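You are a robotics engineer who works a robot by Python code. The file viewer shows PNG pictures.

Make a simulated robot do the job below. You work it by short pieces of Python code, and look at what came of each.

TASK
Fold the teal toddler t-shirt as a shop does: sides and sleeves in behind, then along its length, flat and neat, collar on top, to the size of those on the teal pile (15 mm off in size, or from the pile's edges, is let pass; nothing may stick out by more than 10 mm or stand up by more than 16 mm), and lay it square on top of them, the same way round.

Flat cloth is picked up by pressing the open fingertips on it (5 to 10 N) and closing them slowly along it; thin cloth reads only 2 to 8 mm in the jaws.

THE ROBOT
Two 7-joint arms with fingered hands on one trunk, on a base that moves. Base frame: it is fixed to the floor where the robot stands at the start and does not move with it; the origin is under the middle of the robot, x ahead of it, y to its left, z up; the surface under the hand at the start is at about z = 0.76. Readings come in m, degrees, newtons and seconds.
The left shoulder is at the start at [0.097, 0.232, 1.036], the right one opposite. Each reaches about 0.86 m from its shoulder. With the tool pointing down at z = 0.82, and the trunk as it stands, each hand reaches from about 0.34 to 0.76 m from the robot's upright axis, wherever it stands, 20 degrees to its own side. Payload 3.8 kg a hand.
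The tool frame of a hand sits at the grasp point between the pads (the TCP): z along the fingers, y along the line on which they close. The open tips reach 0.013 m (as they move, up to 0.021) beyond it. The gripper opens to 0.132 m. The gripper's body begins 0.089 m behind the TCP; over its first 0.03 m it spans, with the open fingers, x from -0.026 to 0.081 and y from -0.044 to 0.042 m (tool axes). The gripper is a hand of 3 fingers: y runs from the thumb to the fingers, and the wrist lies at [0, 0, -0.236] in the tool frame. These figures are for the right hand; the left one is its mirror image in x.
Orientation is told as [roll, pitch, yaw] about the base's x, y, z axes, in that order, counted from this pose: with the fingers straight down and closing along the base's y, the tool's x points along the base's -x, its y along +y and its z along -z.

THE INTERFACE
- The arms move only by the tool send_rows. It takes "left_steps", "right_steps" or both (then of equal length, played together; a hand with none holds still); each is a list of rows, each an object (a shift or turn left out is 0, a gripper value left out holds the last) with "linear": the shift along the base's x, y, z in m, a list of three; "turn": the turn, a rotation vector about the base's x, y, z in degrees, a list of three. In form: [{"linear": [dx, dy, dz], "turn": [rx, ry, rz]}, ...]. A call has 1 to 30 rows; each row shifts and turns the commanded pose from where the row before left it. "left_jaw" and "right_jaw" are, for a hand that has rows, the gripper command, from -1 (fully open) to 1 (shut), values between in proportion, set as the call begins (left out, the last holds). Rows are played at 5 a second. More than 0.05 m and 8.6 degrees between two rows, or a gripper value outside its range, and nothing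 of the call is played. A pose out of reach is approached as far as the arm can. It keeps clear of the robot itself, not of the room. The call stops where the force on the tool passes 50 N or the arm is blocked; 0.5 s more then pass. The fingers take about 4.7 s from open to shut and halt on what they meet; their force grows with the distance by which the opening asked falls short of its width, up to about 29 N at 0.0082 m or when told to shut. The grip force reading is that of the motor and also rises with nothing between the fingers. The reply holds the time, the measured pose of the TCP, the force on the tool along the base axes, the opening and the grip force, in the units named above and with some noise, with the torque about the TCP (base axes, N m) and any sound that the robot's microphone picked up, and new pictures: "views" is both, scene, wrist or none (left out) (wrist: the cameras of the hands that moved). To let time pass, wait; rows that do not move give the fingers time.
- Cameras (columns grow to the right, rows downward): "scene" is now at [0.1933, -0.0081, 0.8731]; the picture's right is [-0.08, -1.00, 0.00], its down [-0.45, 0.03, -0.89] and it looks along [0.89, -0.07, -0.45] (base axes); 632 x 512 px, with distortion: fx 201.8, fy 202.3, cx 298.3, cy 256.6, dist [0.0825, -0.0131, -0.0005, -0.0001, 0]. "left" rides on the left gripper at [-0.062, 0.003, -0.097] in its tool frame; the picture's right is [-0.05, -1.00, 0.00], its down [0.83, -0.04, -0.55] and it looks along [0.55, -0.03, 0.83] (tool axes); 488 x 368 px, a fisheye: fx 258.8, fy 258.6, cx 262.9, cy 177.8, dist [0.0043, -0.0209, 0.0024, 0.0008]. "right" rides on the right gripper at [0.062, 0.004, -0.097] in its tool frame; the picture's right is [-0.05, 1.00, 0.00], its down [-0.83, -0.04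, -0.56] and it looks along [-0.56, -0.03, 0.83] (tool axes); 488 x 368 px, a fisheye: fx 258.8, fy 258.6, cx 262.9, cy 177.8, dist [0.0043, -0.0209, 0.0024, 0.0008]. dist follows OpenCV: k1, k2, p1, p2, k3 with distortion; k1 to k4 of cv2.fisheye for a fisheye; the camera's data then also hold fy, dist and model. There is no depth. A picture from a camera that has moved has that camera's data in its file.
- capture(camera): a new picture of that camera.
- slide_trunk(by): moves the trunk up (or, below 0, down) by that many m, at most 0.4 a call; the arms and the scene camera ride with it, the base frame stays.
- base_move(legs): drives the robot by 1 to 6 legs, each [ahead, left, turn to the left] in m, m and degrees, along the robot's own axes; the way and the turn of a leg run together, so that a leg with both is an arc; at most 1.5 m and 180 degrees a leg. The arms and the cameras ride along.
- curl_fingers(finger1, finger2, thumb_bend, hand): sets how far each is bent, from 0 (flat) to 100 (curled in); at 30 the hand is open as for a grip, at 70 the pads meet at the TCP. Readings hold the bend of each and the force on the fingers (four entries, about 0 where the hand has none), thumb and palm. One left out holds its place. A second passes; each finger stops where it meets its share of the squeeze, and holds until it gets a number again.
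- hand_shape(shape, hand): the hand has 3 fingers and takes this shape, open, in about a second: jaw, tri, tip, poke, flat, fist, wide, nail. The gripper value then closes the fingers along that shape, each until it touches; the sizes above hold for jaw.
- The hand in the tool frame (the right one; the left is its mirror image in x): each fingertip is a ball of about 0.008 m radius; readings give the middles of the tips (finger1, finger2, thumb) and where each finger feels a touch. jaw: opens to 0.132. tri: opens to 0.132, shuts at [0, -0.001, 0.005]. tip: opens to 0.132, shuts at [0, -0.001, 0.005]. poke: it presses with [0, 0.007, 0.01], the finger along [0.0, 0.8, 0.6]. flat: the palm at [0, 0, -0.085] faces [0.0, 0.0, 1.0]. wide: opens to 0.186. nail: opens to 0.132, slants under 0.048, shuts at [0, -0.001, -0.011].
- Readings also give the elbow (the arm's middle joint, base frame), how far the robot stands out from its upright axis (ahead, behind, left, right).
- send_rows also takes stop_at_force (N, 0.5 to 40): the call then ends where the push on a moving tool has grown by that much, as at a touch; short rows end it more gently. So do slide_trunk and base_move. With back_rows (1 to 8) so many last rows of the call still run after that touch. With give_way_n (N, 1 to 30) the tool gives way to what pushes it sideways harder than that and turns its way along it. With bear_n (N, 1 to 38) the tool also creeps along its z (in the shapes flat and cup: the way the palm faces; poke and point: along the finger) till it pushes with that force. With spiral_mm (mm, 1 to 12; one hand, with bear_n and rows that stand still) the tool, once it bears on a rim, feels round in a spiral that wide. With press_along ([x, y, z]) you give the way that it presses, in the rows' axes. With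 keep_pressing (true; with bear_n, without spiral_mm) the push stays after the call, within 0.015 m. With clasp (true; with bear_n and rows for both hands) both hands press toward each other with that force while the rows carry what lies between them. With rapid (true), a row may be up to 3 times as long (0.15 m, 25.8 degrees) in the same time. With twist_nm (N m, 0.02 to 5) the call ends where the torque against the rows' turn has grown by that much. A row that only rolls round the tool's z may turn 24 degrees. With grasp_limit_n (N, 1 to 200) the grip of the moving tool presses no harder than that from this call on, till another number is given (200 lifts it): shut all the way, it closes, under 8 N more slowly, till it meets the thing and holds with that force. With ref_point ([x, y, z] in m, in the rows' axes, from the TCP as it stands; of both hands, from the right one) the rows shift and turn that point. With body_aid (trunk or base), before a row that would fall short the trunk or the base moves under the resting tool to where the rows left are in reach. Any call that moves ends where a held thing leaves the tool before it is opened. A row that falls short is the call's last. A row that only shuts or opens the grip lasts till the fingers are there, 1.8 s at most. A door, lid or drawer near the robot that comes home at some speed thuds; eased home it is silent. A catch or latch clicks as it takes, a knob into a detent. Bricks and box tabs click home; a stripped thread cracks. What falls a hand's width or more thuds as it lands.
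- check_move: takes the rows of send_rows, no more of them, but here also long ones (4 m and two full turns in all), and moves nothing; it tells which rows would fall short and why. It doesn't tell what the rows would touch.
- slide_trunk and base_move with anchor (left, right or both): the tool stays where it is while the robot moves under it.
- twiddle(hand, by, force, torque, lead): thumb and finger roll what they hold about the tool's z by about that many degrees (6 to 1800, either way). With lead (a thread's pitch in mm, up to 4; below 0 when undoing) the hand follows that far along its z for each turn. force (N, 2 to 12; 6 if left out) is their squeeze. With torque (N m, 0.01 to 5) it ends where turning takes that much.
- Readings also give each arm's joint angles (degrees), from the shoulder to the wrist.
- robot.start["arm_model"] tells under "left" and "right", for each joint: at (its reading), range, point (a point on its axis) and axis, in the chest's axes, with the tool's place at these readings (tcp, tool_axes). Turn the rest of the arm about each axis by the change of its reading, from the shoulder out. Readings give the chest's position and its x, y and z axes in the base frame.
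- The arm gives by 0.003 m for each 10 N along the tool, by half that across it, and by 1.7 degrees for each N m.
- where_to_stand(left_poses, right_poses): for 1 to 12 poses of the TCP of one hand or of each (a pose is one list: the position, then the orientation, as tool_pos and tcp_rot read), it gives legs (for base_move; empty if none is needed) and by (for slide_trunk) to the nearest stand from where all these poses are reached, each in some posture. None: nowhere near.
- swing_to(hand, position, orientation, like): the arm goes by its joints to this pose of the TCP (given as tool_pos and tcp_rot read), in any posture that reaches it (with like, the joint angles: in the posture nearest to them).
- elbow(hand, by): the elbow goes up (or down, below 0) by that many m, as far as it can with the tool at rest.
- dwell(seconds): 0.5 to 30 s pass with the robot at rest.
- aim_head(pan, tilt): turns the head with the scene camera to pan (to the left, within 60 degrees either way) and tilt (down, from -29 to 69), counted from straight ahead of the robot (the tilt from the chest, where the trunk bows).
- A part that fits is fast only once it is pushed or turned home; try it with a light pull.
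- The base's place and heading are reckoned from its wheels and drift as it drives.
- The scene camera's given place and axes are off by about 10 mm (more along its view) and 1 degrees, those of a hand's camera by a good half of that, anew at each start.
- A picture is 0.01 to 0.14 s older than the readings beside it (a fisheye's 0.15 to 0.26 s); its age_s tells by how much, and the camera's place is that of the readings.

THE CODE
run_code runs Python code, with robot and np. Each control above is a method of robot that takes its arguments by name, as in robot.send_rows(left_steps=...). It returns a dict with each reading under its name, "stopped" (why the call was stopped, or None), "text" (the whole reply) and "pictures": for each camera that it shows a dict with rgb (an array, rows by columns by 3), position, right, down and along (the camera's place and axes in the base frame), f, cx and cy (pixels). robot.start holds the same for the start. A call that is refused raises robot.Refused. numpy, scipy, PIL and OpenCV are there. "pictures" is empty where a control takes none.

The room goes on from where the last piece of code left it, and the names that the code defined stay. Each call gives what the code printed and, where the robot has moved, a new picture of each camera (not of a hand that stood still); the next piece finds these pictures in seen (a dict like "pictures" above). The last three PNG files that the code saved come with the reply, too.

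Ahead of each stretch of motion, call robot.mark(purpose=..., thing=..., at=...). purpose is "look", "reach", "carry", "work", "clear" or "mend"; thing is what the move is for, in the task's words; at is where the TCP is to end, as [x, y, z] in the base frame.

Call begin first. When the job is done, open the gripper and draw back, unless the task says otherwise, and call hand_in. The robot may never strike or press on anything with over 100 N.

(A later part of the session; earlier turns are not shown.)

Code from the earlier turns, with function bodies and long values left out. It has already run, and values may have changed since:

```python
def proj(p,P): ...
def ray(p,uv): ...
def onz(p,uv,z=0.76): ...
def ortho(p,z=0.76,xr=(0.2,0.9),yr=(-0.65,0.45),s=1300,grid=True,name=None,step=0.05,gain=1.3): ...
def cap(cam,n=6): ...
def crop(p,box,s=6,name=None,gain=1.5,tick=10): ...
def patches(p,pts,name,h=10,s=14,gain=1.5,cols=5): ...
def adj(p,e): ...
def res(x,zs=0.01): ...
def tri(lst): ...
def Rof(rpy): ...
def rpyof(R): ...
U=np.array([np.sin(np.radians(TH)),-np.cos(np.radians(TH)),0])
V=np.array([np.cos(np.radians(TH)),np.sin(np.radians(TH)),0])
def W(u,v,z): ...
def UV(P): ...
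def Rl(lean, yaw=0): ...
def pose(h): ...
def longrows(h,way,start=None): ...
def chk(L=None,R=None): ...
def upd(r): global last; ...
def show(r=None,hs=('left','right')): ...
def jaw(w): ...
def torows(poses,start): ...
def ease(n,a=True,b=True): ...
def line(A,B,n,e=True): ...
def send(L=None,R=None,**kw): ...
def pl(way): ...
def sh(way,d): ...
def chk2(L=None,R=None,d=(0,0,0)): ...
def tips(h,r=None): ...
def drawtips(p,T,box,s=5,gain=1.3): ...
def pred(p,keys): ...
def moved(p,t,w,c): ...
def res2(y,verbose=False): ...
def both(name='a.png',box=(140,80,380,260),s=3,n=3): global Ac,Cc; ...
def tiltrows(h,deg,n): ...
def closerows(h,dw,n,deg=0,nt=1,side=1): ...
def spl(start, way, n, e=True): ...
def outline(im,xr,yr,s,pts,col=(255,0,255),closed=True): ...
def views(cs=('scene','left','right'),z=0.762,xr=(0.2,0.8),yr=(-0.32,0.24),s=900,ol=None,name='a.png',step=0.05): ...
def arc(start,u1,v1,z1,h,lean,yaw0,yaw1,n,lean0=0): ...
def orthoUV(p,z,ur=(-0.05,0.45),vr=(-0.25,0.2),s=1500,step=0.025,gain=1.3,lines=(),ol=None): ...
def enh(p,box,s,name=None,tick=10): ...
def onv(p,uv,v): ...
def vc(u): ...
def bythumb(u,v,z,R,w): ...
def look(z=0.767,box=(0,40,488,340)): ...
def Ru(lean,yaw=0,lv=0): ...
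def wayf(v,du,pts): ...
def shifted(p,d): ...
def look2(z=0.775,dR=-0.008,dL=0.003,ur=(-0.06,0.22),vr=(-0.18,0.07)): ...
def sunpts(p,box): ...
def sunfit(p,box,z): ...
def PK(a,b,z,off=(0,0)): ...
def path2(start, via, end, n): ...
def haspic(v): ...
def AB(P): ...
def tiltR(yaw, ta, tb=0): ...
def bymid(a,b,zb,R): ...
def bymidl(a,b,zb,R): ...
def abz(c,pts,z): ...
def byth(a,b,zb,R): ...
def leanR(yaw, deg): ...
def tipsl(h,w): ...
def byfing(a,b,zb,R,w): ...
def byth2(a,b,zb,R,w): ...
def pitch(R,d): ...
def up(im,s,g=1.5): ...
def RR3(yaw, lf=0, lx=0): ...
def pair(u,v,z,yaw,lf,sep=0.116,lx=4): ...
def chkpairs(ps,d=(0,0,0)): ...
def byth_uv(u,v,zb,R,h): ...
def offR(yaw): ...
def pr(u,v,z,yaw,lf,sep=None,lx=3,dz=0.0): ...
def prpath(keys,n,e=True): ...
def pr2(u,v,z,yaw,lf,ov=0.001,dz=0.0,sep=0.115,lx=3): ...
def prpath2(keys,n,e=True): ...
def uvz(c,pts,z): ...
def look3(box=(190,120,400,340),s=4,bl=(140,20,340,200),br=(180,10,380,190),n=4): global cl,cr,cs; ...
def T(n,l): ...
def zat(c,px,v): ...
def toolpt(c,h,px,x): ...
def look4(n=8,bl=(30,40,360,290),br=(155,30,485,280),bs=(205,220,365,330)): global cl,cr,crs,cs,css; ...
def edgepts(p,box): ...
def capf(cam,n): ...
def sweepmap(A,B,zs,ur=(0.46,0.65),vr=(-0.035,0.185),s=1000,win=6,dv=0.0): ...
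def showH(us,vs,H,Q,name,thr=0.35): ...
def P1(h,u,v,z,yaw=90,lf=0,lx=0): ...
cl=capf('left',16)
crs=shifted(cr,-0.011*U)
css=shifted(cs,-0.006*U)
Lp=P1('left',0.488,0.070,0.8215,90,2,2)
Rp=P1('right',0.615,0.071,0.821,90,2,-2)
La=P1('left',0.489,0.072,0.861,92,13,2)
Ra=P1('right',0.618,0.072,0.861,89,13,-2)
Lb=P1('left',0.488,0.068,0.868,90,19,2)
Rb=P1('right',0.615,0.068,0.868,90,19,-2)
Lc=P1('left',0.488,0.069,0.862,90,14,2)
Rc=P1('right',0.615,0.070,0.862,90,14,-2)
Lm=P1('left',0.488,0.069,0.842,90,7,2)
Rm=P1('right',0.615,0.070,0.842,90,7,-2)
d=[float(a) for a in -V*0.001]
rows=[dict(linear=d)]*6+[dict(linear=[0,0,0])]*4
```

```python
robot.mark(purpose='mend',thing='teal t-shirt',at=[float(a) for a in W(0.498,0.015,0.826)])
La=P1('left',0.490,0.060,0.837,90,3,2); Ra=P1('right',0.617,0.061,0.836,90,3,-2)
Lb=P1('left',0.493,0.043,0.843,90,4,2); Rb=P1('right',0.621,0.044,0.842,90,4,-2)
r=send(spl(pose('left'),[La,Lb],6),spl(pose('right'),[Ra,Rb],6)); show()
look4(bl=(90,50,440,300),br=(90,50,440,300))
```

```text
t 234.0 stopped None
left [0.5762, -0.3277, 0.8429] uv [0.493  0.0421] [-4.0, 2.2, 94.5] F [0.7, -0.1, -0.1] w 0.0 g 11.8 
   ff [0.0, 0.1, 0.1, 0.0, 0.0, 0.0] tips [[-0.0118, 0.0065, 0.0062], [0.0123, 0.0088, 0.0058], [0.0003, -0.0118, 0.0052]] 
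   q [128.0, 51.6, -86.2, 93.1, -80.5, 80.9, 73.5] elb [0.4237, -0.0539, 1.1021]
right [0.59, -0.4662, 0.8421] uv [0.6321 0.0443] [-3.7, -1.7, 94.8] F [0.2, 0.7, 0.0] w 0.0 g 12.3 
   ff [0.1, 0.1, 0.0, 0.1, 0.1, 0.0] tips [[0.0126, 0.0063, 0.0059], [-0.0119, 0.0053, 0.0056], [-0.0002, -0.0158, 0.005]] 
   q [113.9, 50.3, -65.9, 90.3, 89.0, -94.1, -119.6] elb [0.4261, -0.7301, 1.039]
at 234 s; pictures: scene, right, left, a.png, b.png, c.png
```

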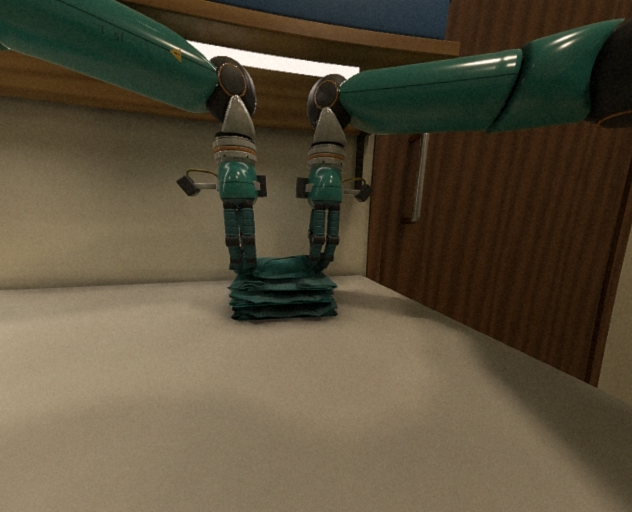

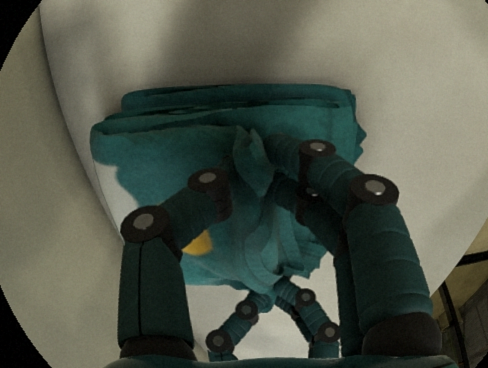

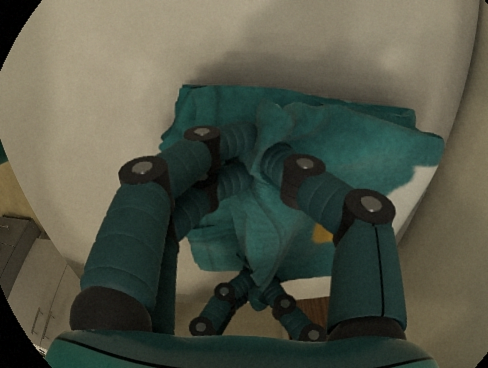

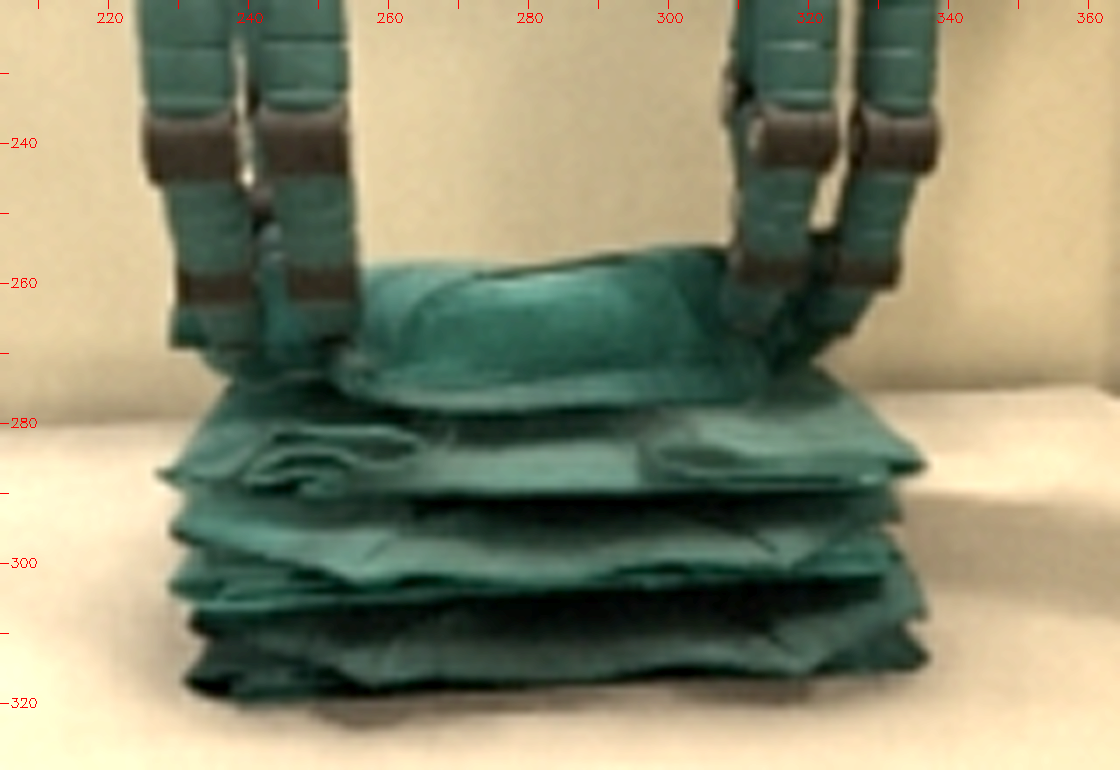

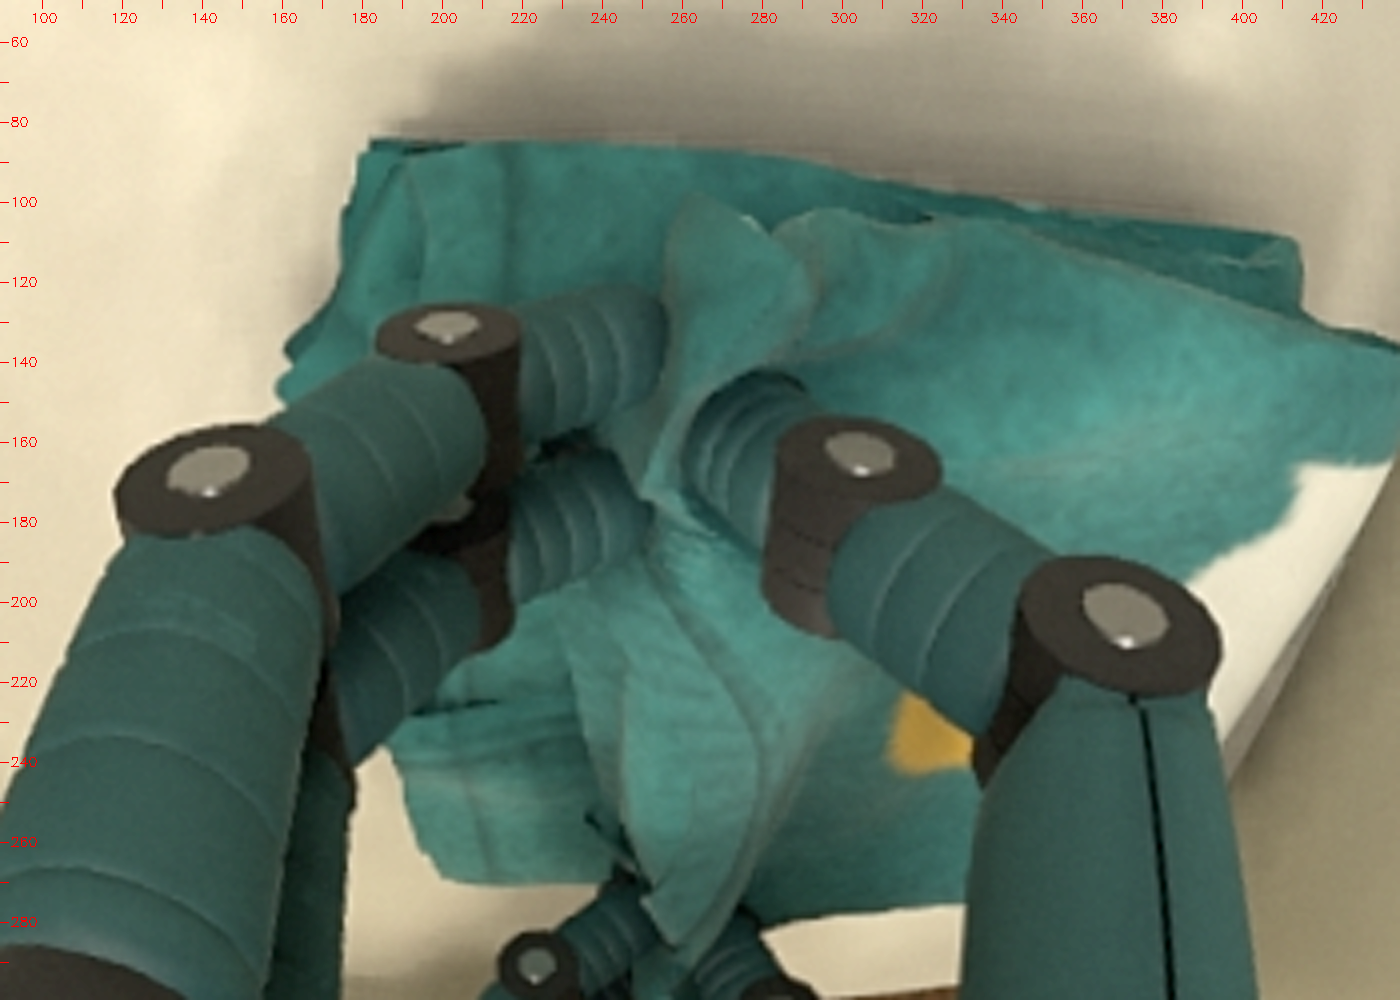

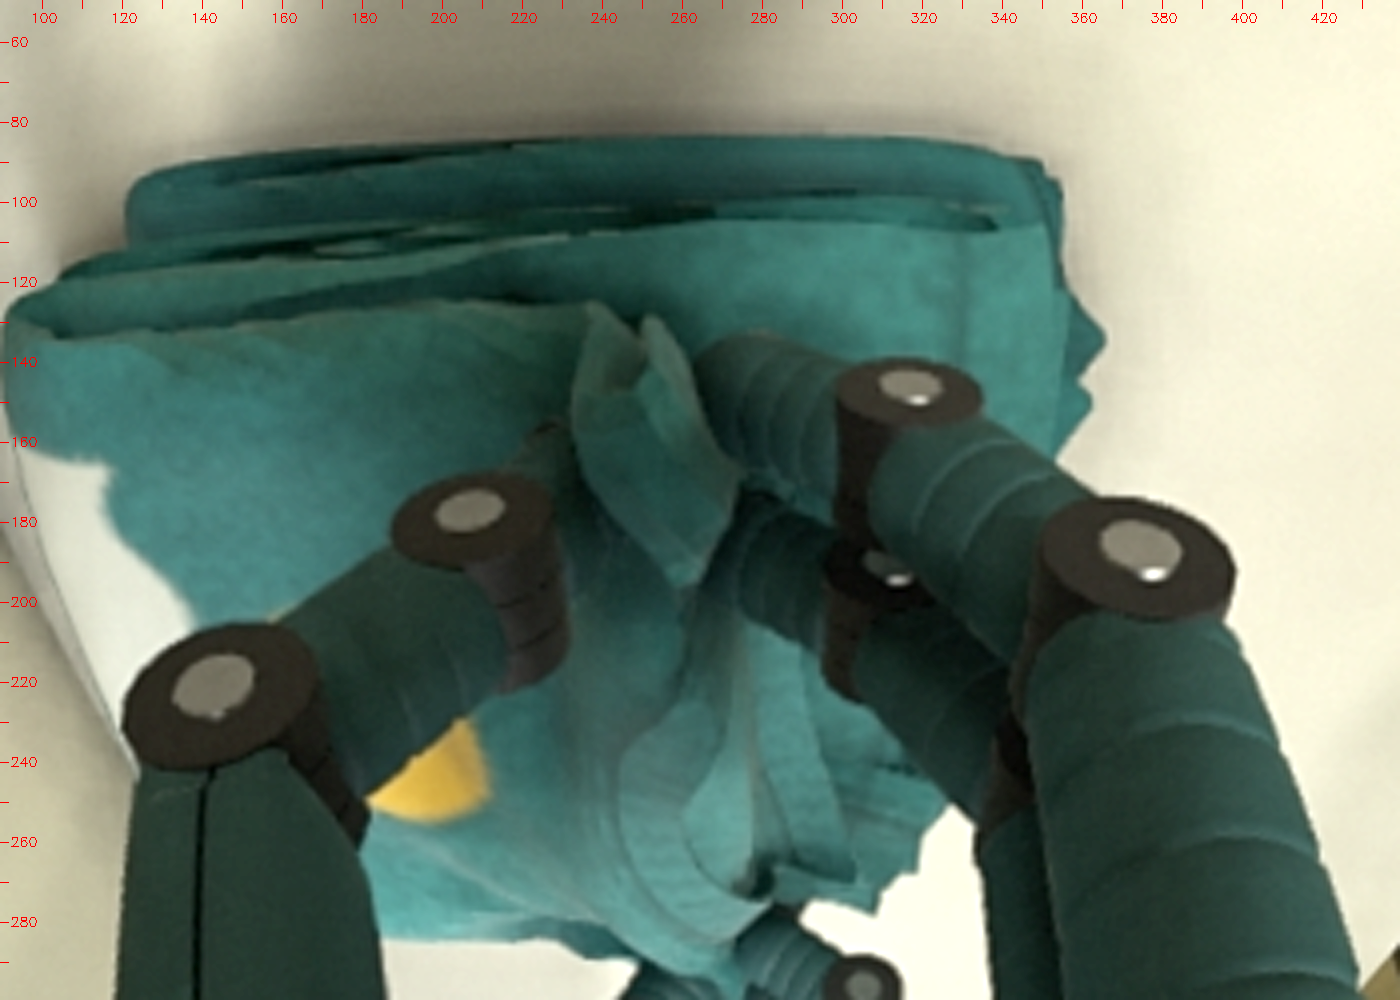

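```python
print('collar',zat(css,(253,274),0.03),zat(css,(313,276),0.03),'pile tips',zat(css,(256,304),-0.017),zat(css,(317,302),-0.017),zat(css,(258,318),-0.021),zat(css,(318,317),-0.021))
print('sun near',uvz(cl,[(311,236)],0.828),uvz(crs,[(212,245)],0.828))
print('fold',uvz(crs,[(90,130),(93,165)],0.812),uvz(cl,[(443,140)],0.812))
La=P1('left',0.498,0.020,0.841,90,3,2); Ra=P1('right',0.626,0.020,0.840,90,3,-2)
r=send(line(pose('left'),La,5),line(pose('right'),Ra,5)); show()
look4(bl=(120,50,470,300),br=(60,50,410,300))
```

```text
collar [0.5051 0.03   0.8218] [0.6086 0.03   0.8147] pile tips [ 0.5114 -0.017   0.7872] [ 0.6042 -0.017   0.7848] [ 0.5141 -0.021   0.7673] [ 0.6051 -0.021   0.7623]
sun near [[566.0, 88.0]] [[548.0, 89.0]]
fold [[640.0, 168.0], [611.0, 178.0]] [[489.0, 188.0]]
t 235.5 stopped None
left [0.5553, -0.3344, 0.8407] uv [0.4979 0.0207] [-2.9, 2.0, 95.1] F [0.7, 0.0, 0.1] w 0.0 g 11.8 
   ff [0.0, 0.0, 0.0, 0.0, 0.1, 0.1] tips [[-0.0118, 0.0065, 0.0062], [0.0123, 0.0088, 0.0058], [0.0003, -0.0118, 0.0052]] 
   q [128.1, 51.6, -86.0, 96.6, -79.9, 81.1, 77.4] elb [0.4231, -0.0541, 1.103]
right [0.567, -0.4726, 0.84] uv [0.6366 0.0208] [-2.9, -2.4, 94.7] F [-0.1, 0.7, 0.2] w 0.0 g 11.9 
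   ff [0.1, 0.0, 0.0, 0.0, 0.1, 0.0] tips [[0.0126, 0.0063, 0.0059], [-0.0119, 0.0053, 0.0056], [-0.0002, -0.0158, 0.005]] 
   q [112.4, 53.1, -64.8, 96.3, 90.2, -94.1, -116.6] elb [0.4189, -0.746, 1.036]
at 236 s; pictures: scene, right, left, a.png, b.png, c.png
```

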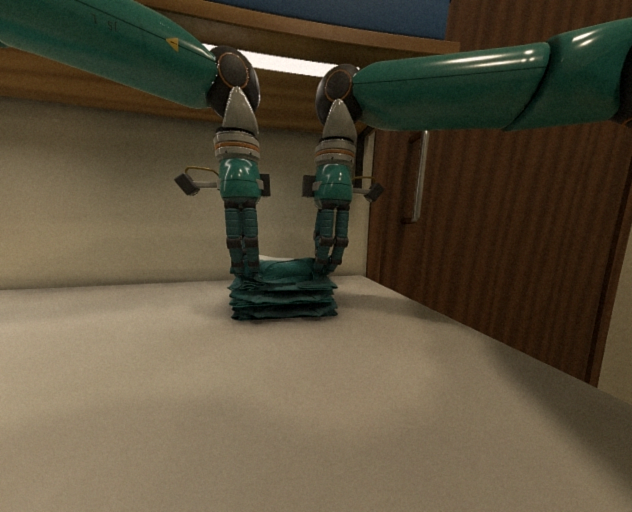

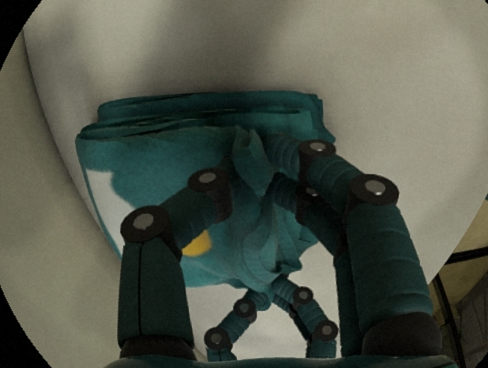

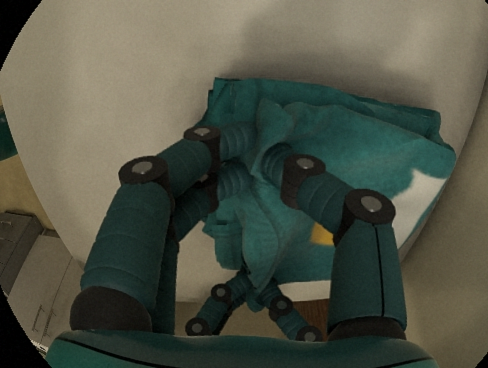

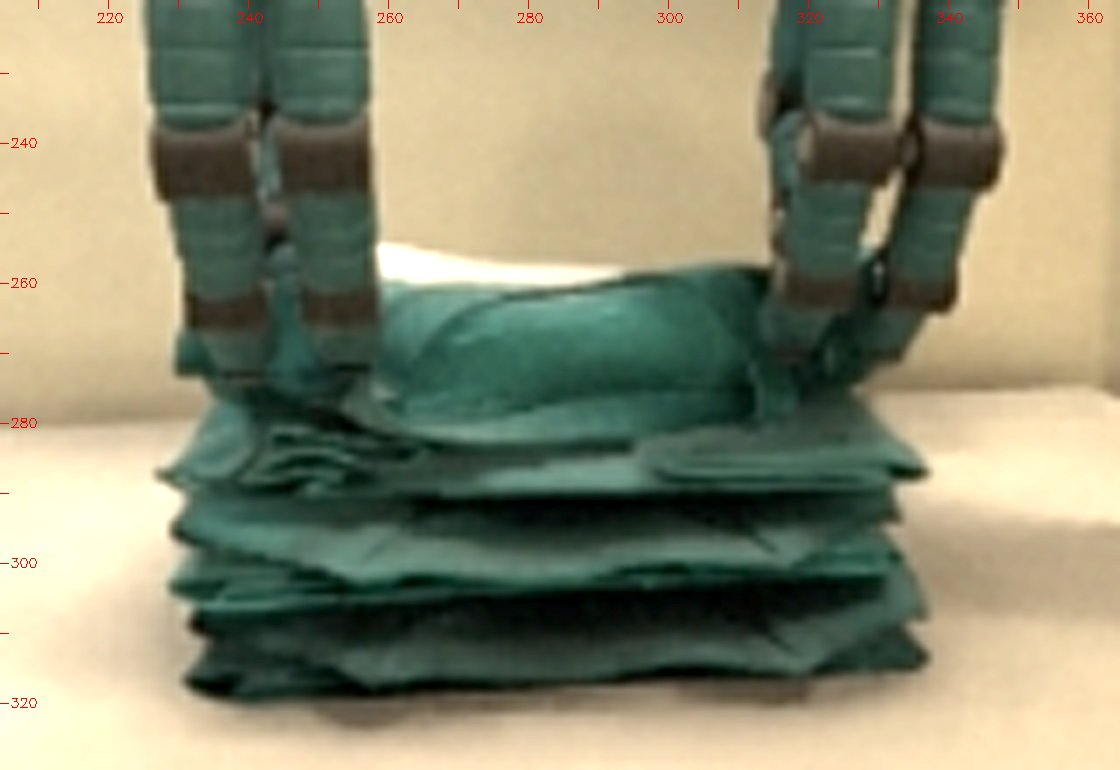

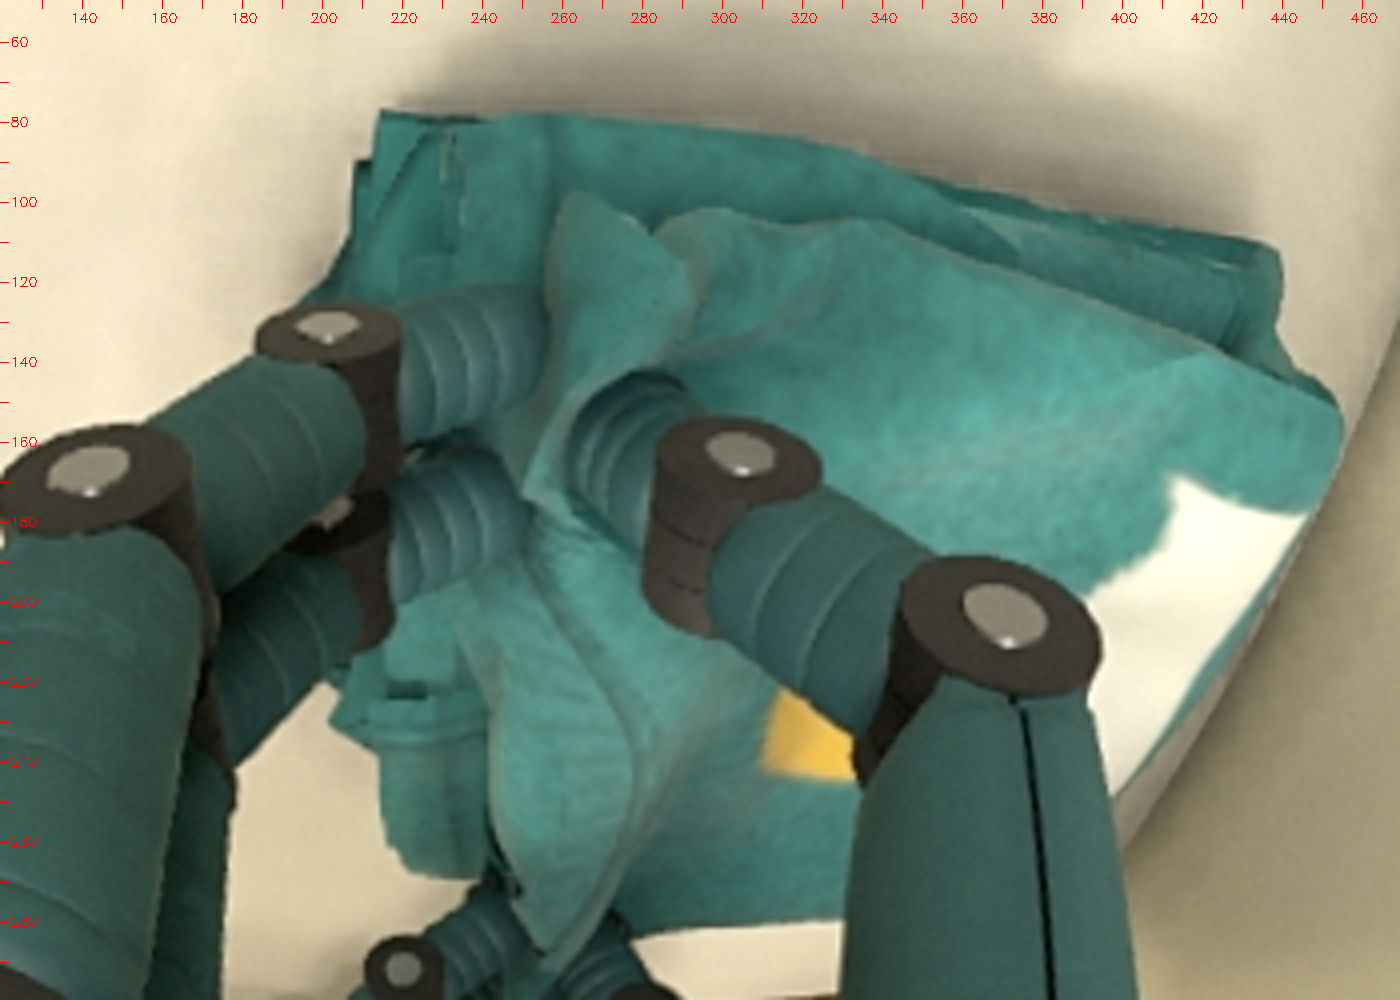

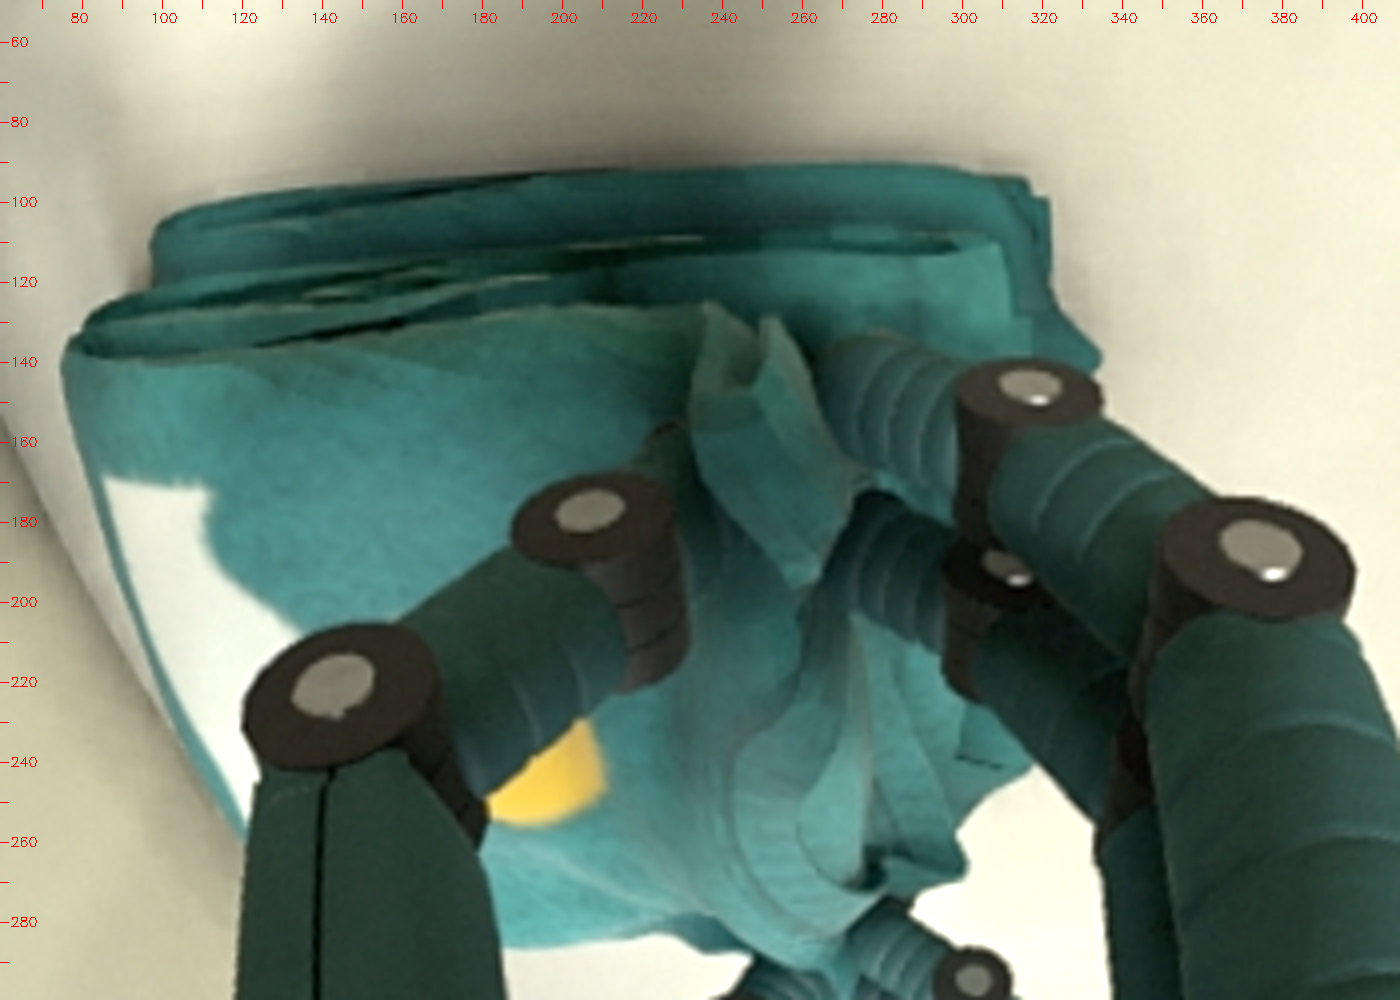

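```python
La=P1('left',0.498,0.008,0.846,90,3,2); Ra=P1('right',0.626,0.008,0.845,90,3,-2)
r=send(line(pose('left'),La,10,e=False),line(pose('right'),Ra,10,e=False),left_jaw=jaw(0.046),right_jaw=jaw(0.046),grasp_limit_n=200); show()
look4(bl=(120,50,488,300),br=(40,50,410,300))
```

```text
t 238.1 stopped None
left [0.5416, -0.3349, 0.8458] uv [0.4972 0.007 ] [-3.0, 2.0, 94.6] F [0.5, 0.1, 0.1] w 0.046 g 0.0 
   ff [0.0, 0.0, 0.1, 0.0, 0.0, 0.1] tips [[-0.0118, 0.0309, 0.0059], [0.0123, 0.0307, 0.0048], [-0.0006, -0.0325, 0.004]] 
   q [128.5, 52.6, -85.6, 99.8, -79.8, 81.2, 79.3] elb [0.4209, -0.05, 1.1068]
right [0.5552, -0.4736, 0.845] uv [0.6366 0.009 ] [-2.8, -1.9, 95.2] F [-0.2, -0.1, 0.0] w 0.047 g 0.1 
   ff [0.0, 0.1, 0.0, 0.0, 0.1, 0.1] tips [[0.0122, 0.0311, 0.0052], [-0.012, 0.031, 0.0056], [0.0008, -0.0331, 0.0034]] 
   q [113.1, 54.1, -65.5, 98.9, 91.3, -94.1, -115.0] elb [0.4169, -0.7501, 1.043]
at 238 s; pictures: scene, right, left, a.png, b.png, c.png
```

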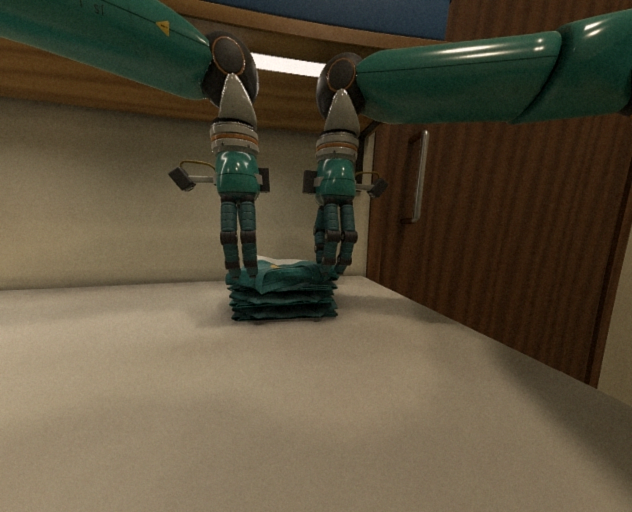

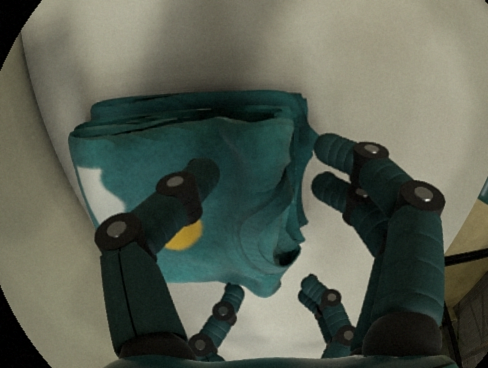

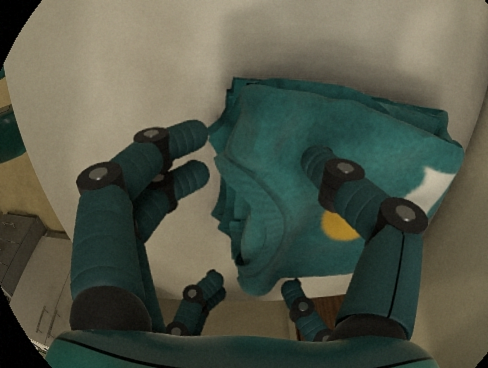

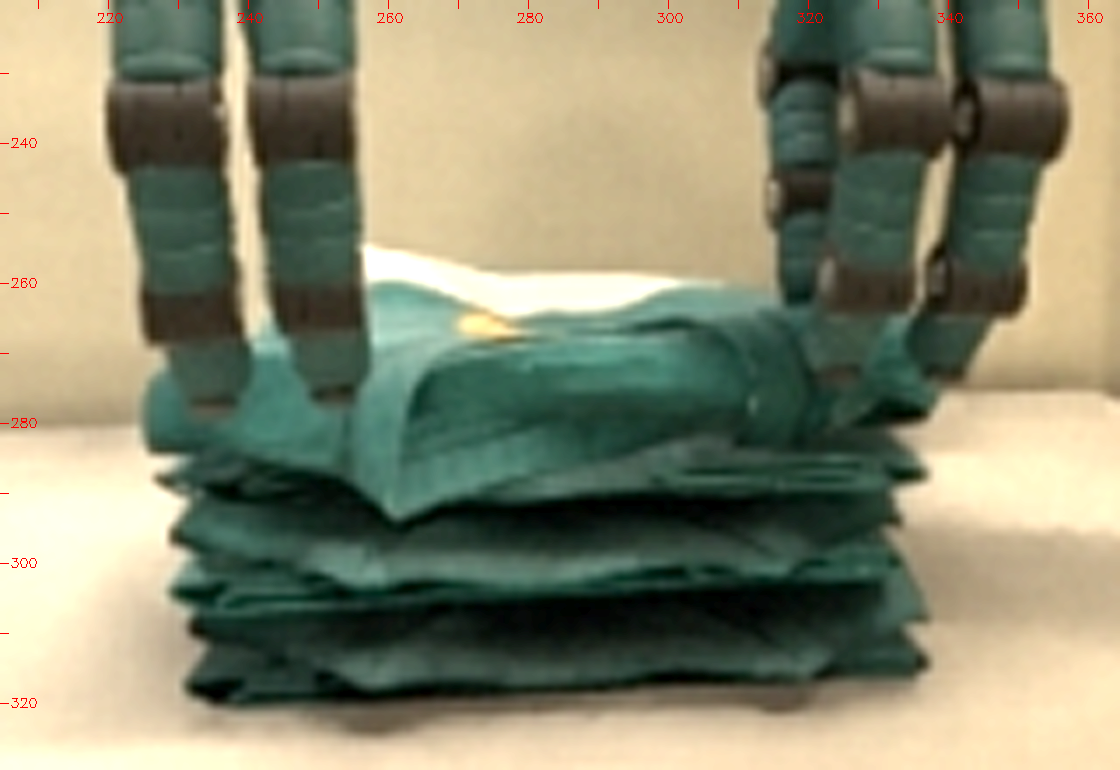

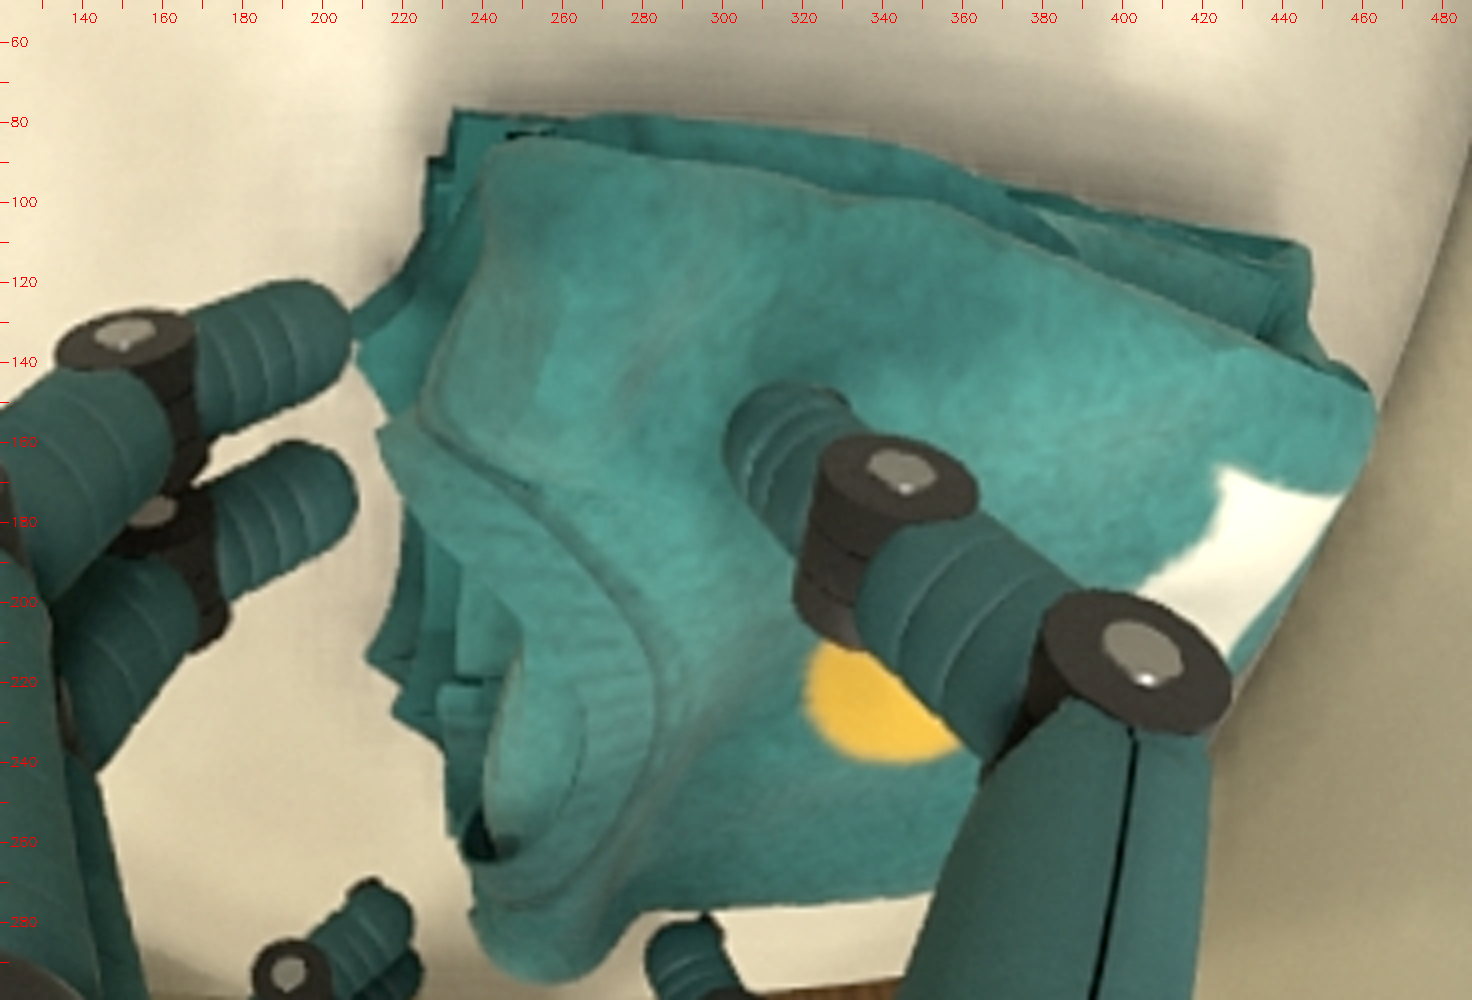

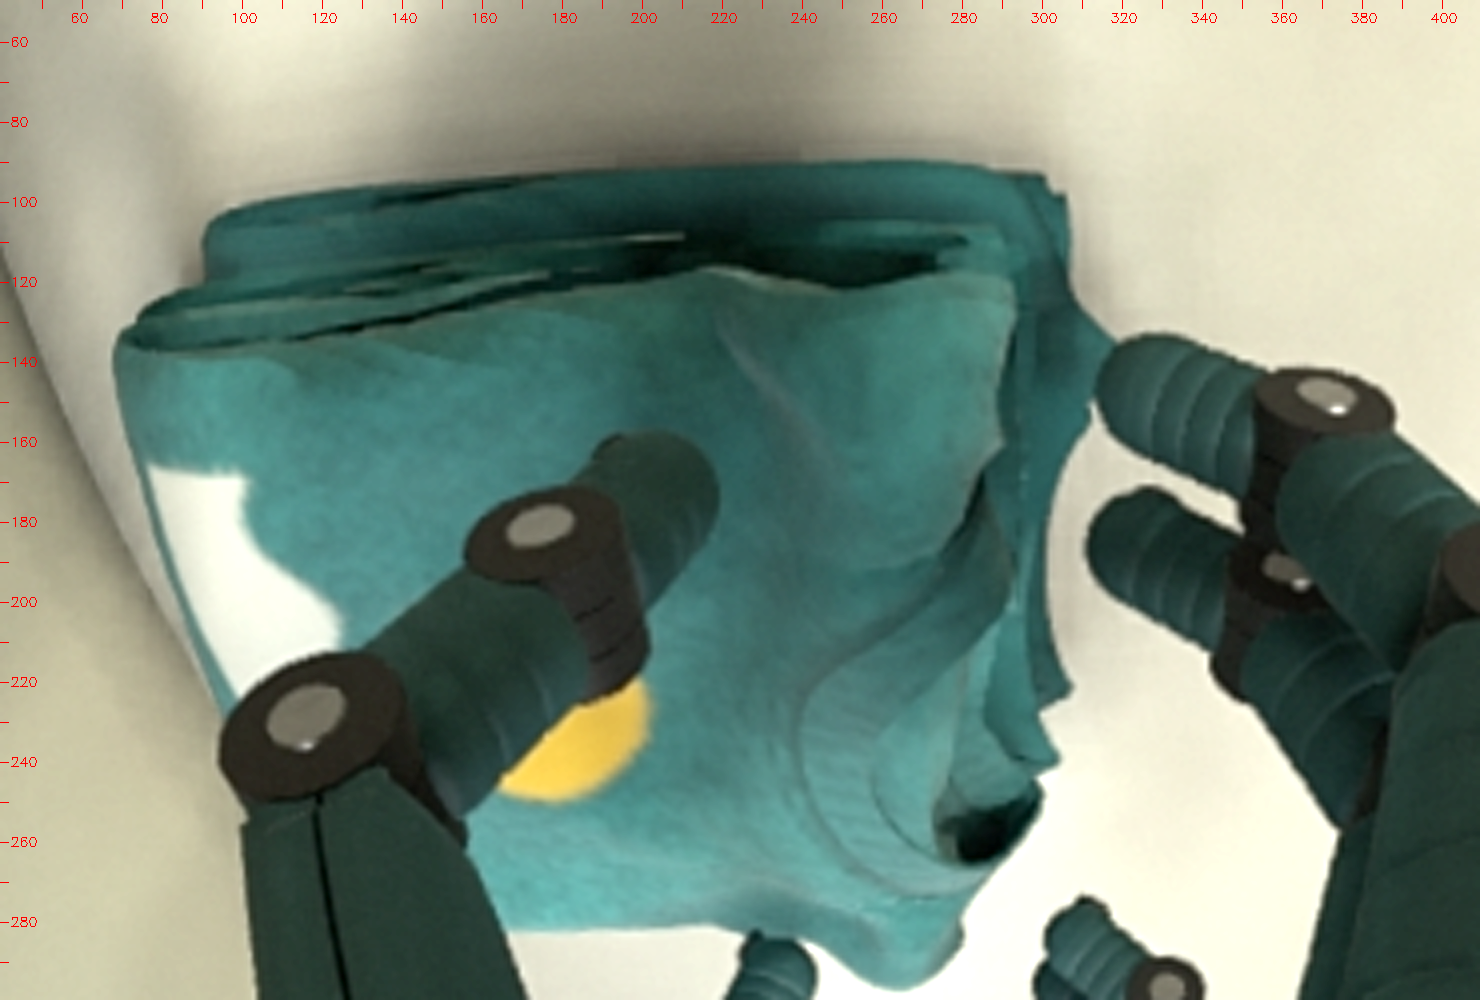

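```python
cs=capf('scene',24); cl=capf('left',24); cr=capf('right',24)
crs=shifted(cr,-0.011*U); css=shifted(cs,-0.006*U); N4=dict(cl=cl,crs=crs,css=css)
crop(cs,(220,250,345,305),11,'a.png',gain=2.8); crop(cl,(200,140,320,300),8,'b.png',gain=2.3); crop(cr,(205,105,325,300),7,'c.png',gain=2.6)
T('tipL',[(css,(261.5,294)),(cl,(213.5,157)),(crs,(299,246))])
T('sun near',[(cl,(320.5,224)),(crs,(202,227))])
T('neck front',[(cl,(284,222)),(crs,(238,232))])
T('shR',[(css,(337,279)),(crs,(292,120))])
T('shL',[(css,(226,283)),(cl,(243,87))])
T('cloud corner L',[(cl,(423,166)),(css,(256,256))])
print('fold',uvz(crs,[(68,138),(76,175),(90,215)],0.815),uvz(cl,[(463,152),(445,190)],0.82))
```

```text
tipL [ 0.519  -0.0162] 0.8038 [[-0.4, -0.7], [2.3, -0.4], [2.1, -1.2]]
sun near [0.564  0.0597] 0.8241 [[-0.0, -0.0], [-0.0, 0.0]]
neck front [0.5604 0.0324] 0.8248 [[1.1, 0.2], [1.1, -0.2]]
shR [ 0.6414 -0.0036] 0.8174 [[0.5, 0.2], [-0.6, 1.4]]
shL [0.4671 0.0017] 0.8169 [[-0.1, 0.0], [0.1, 0.2]]
cloud corner L [0.5043 0.1169] 0.8394 [[0.6, 4.7], [-1.2, 0.9]]
fold [[640.0, 157.0], [606.0, 166.0], [561.0, 175.0]] [[498.0, 173.0], [537.0, 173.0]]
at 238 s; pictures: a.png, b.png, c.png
```

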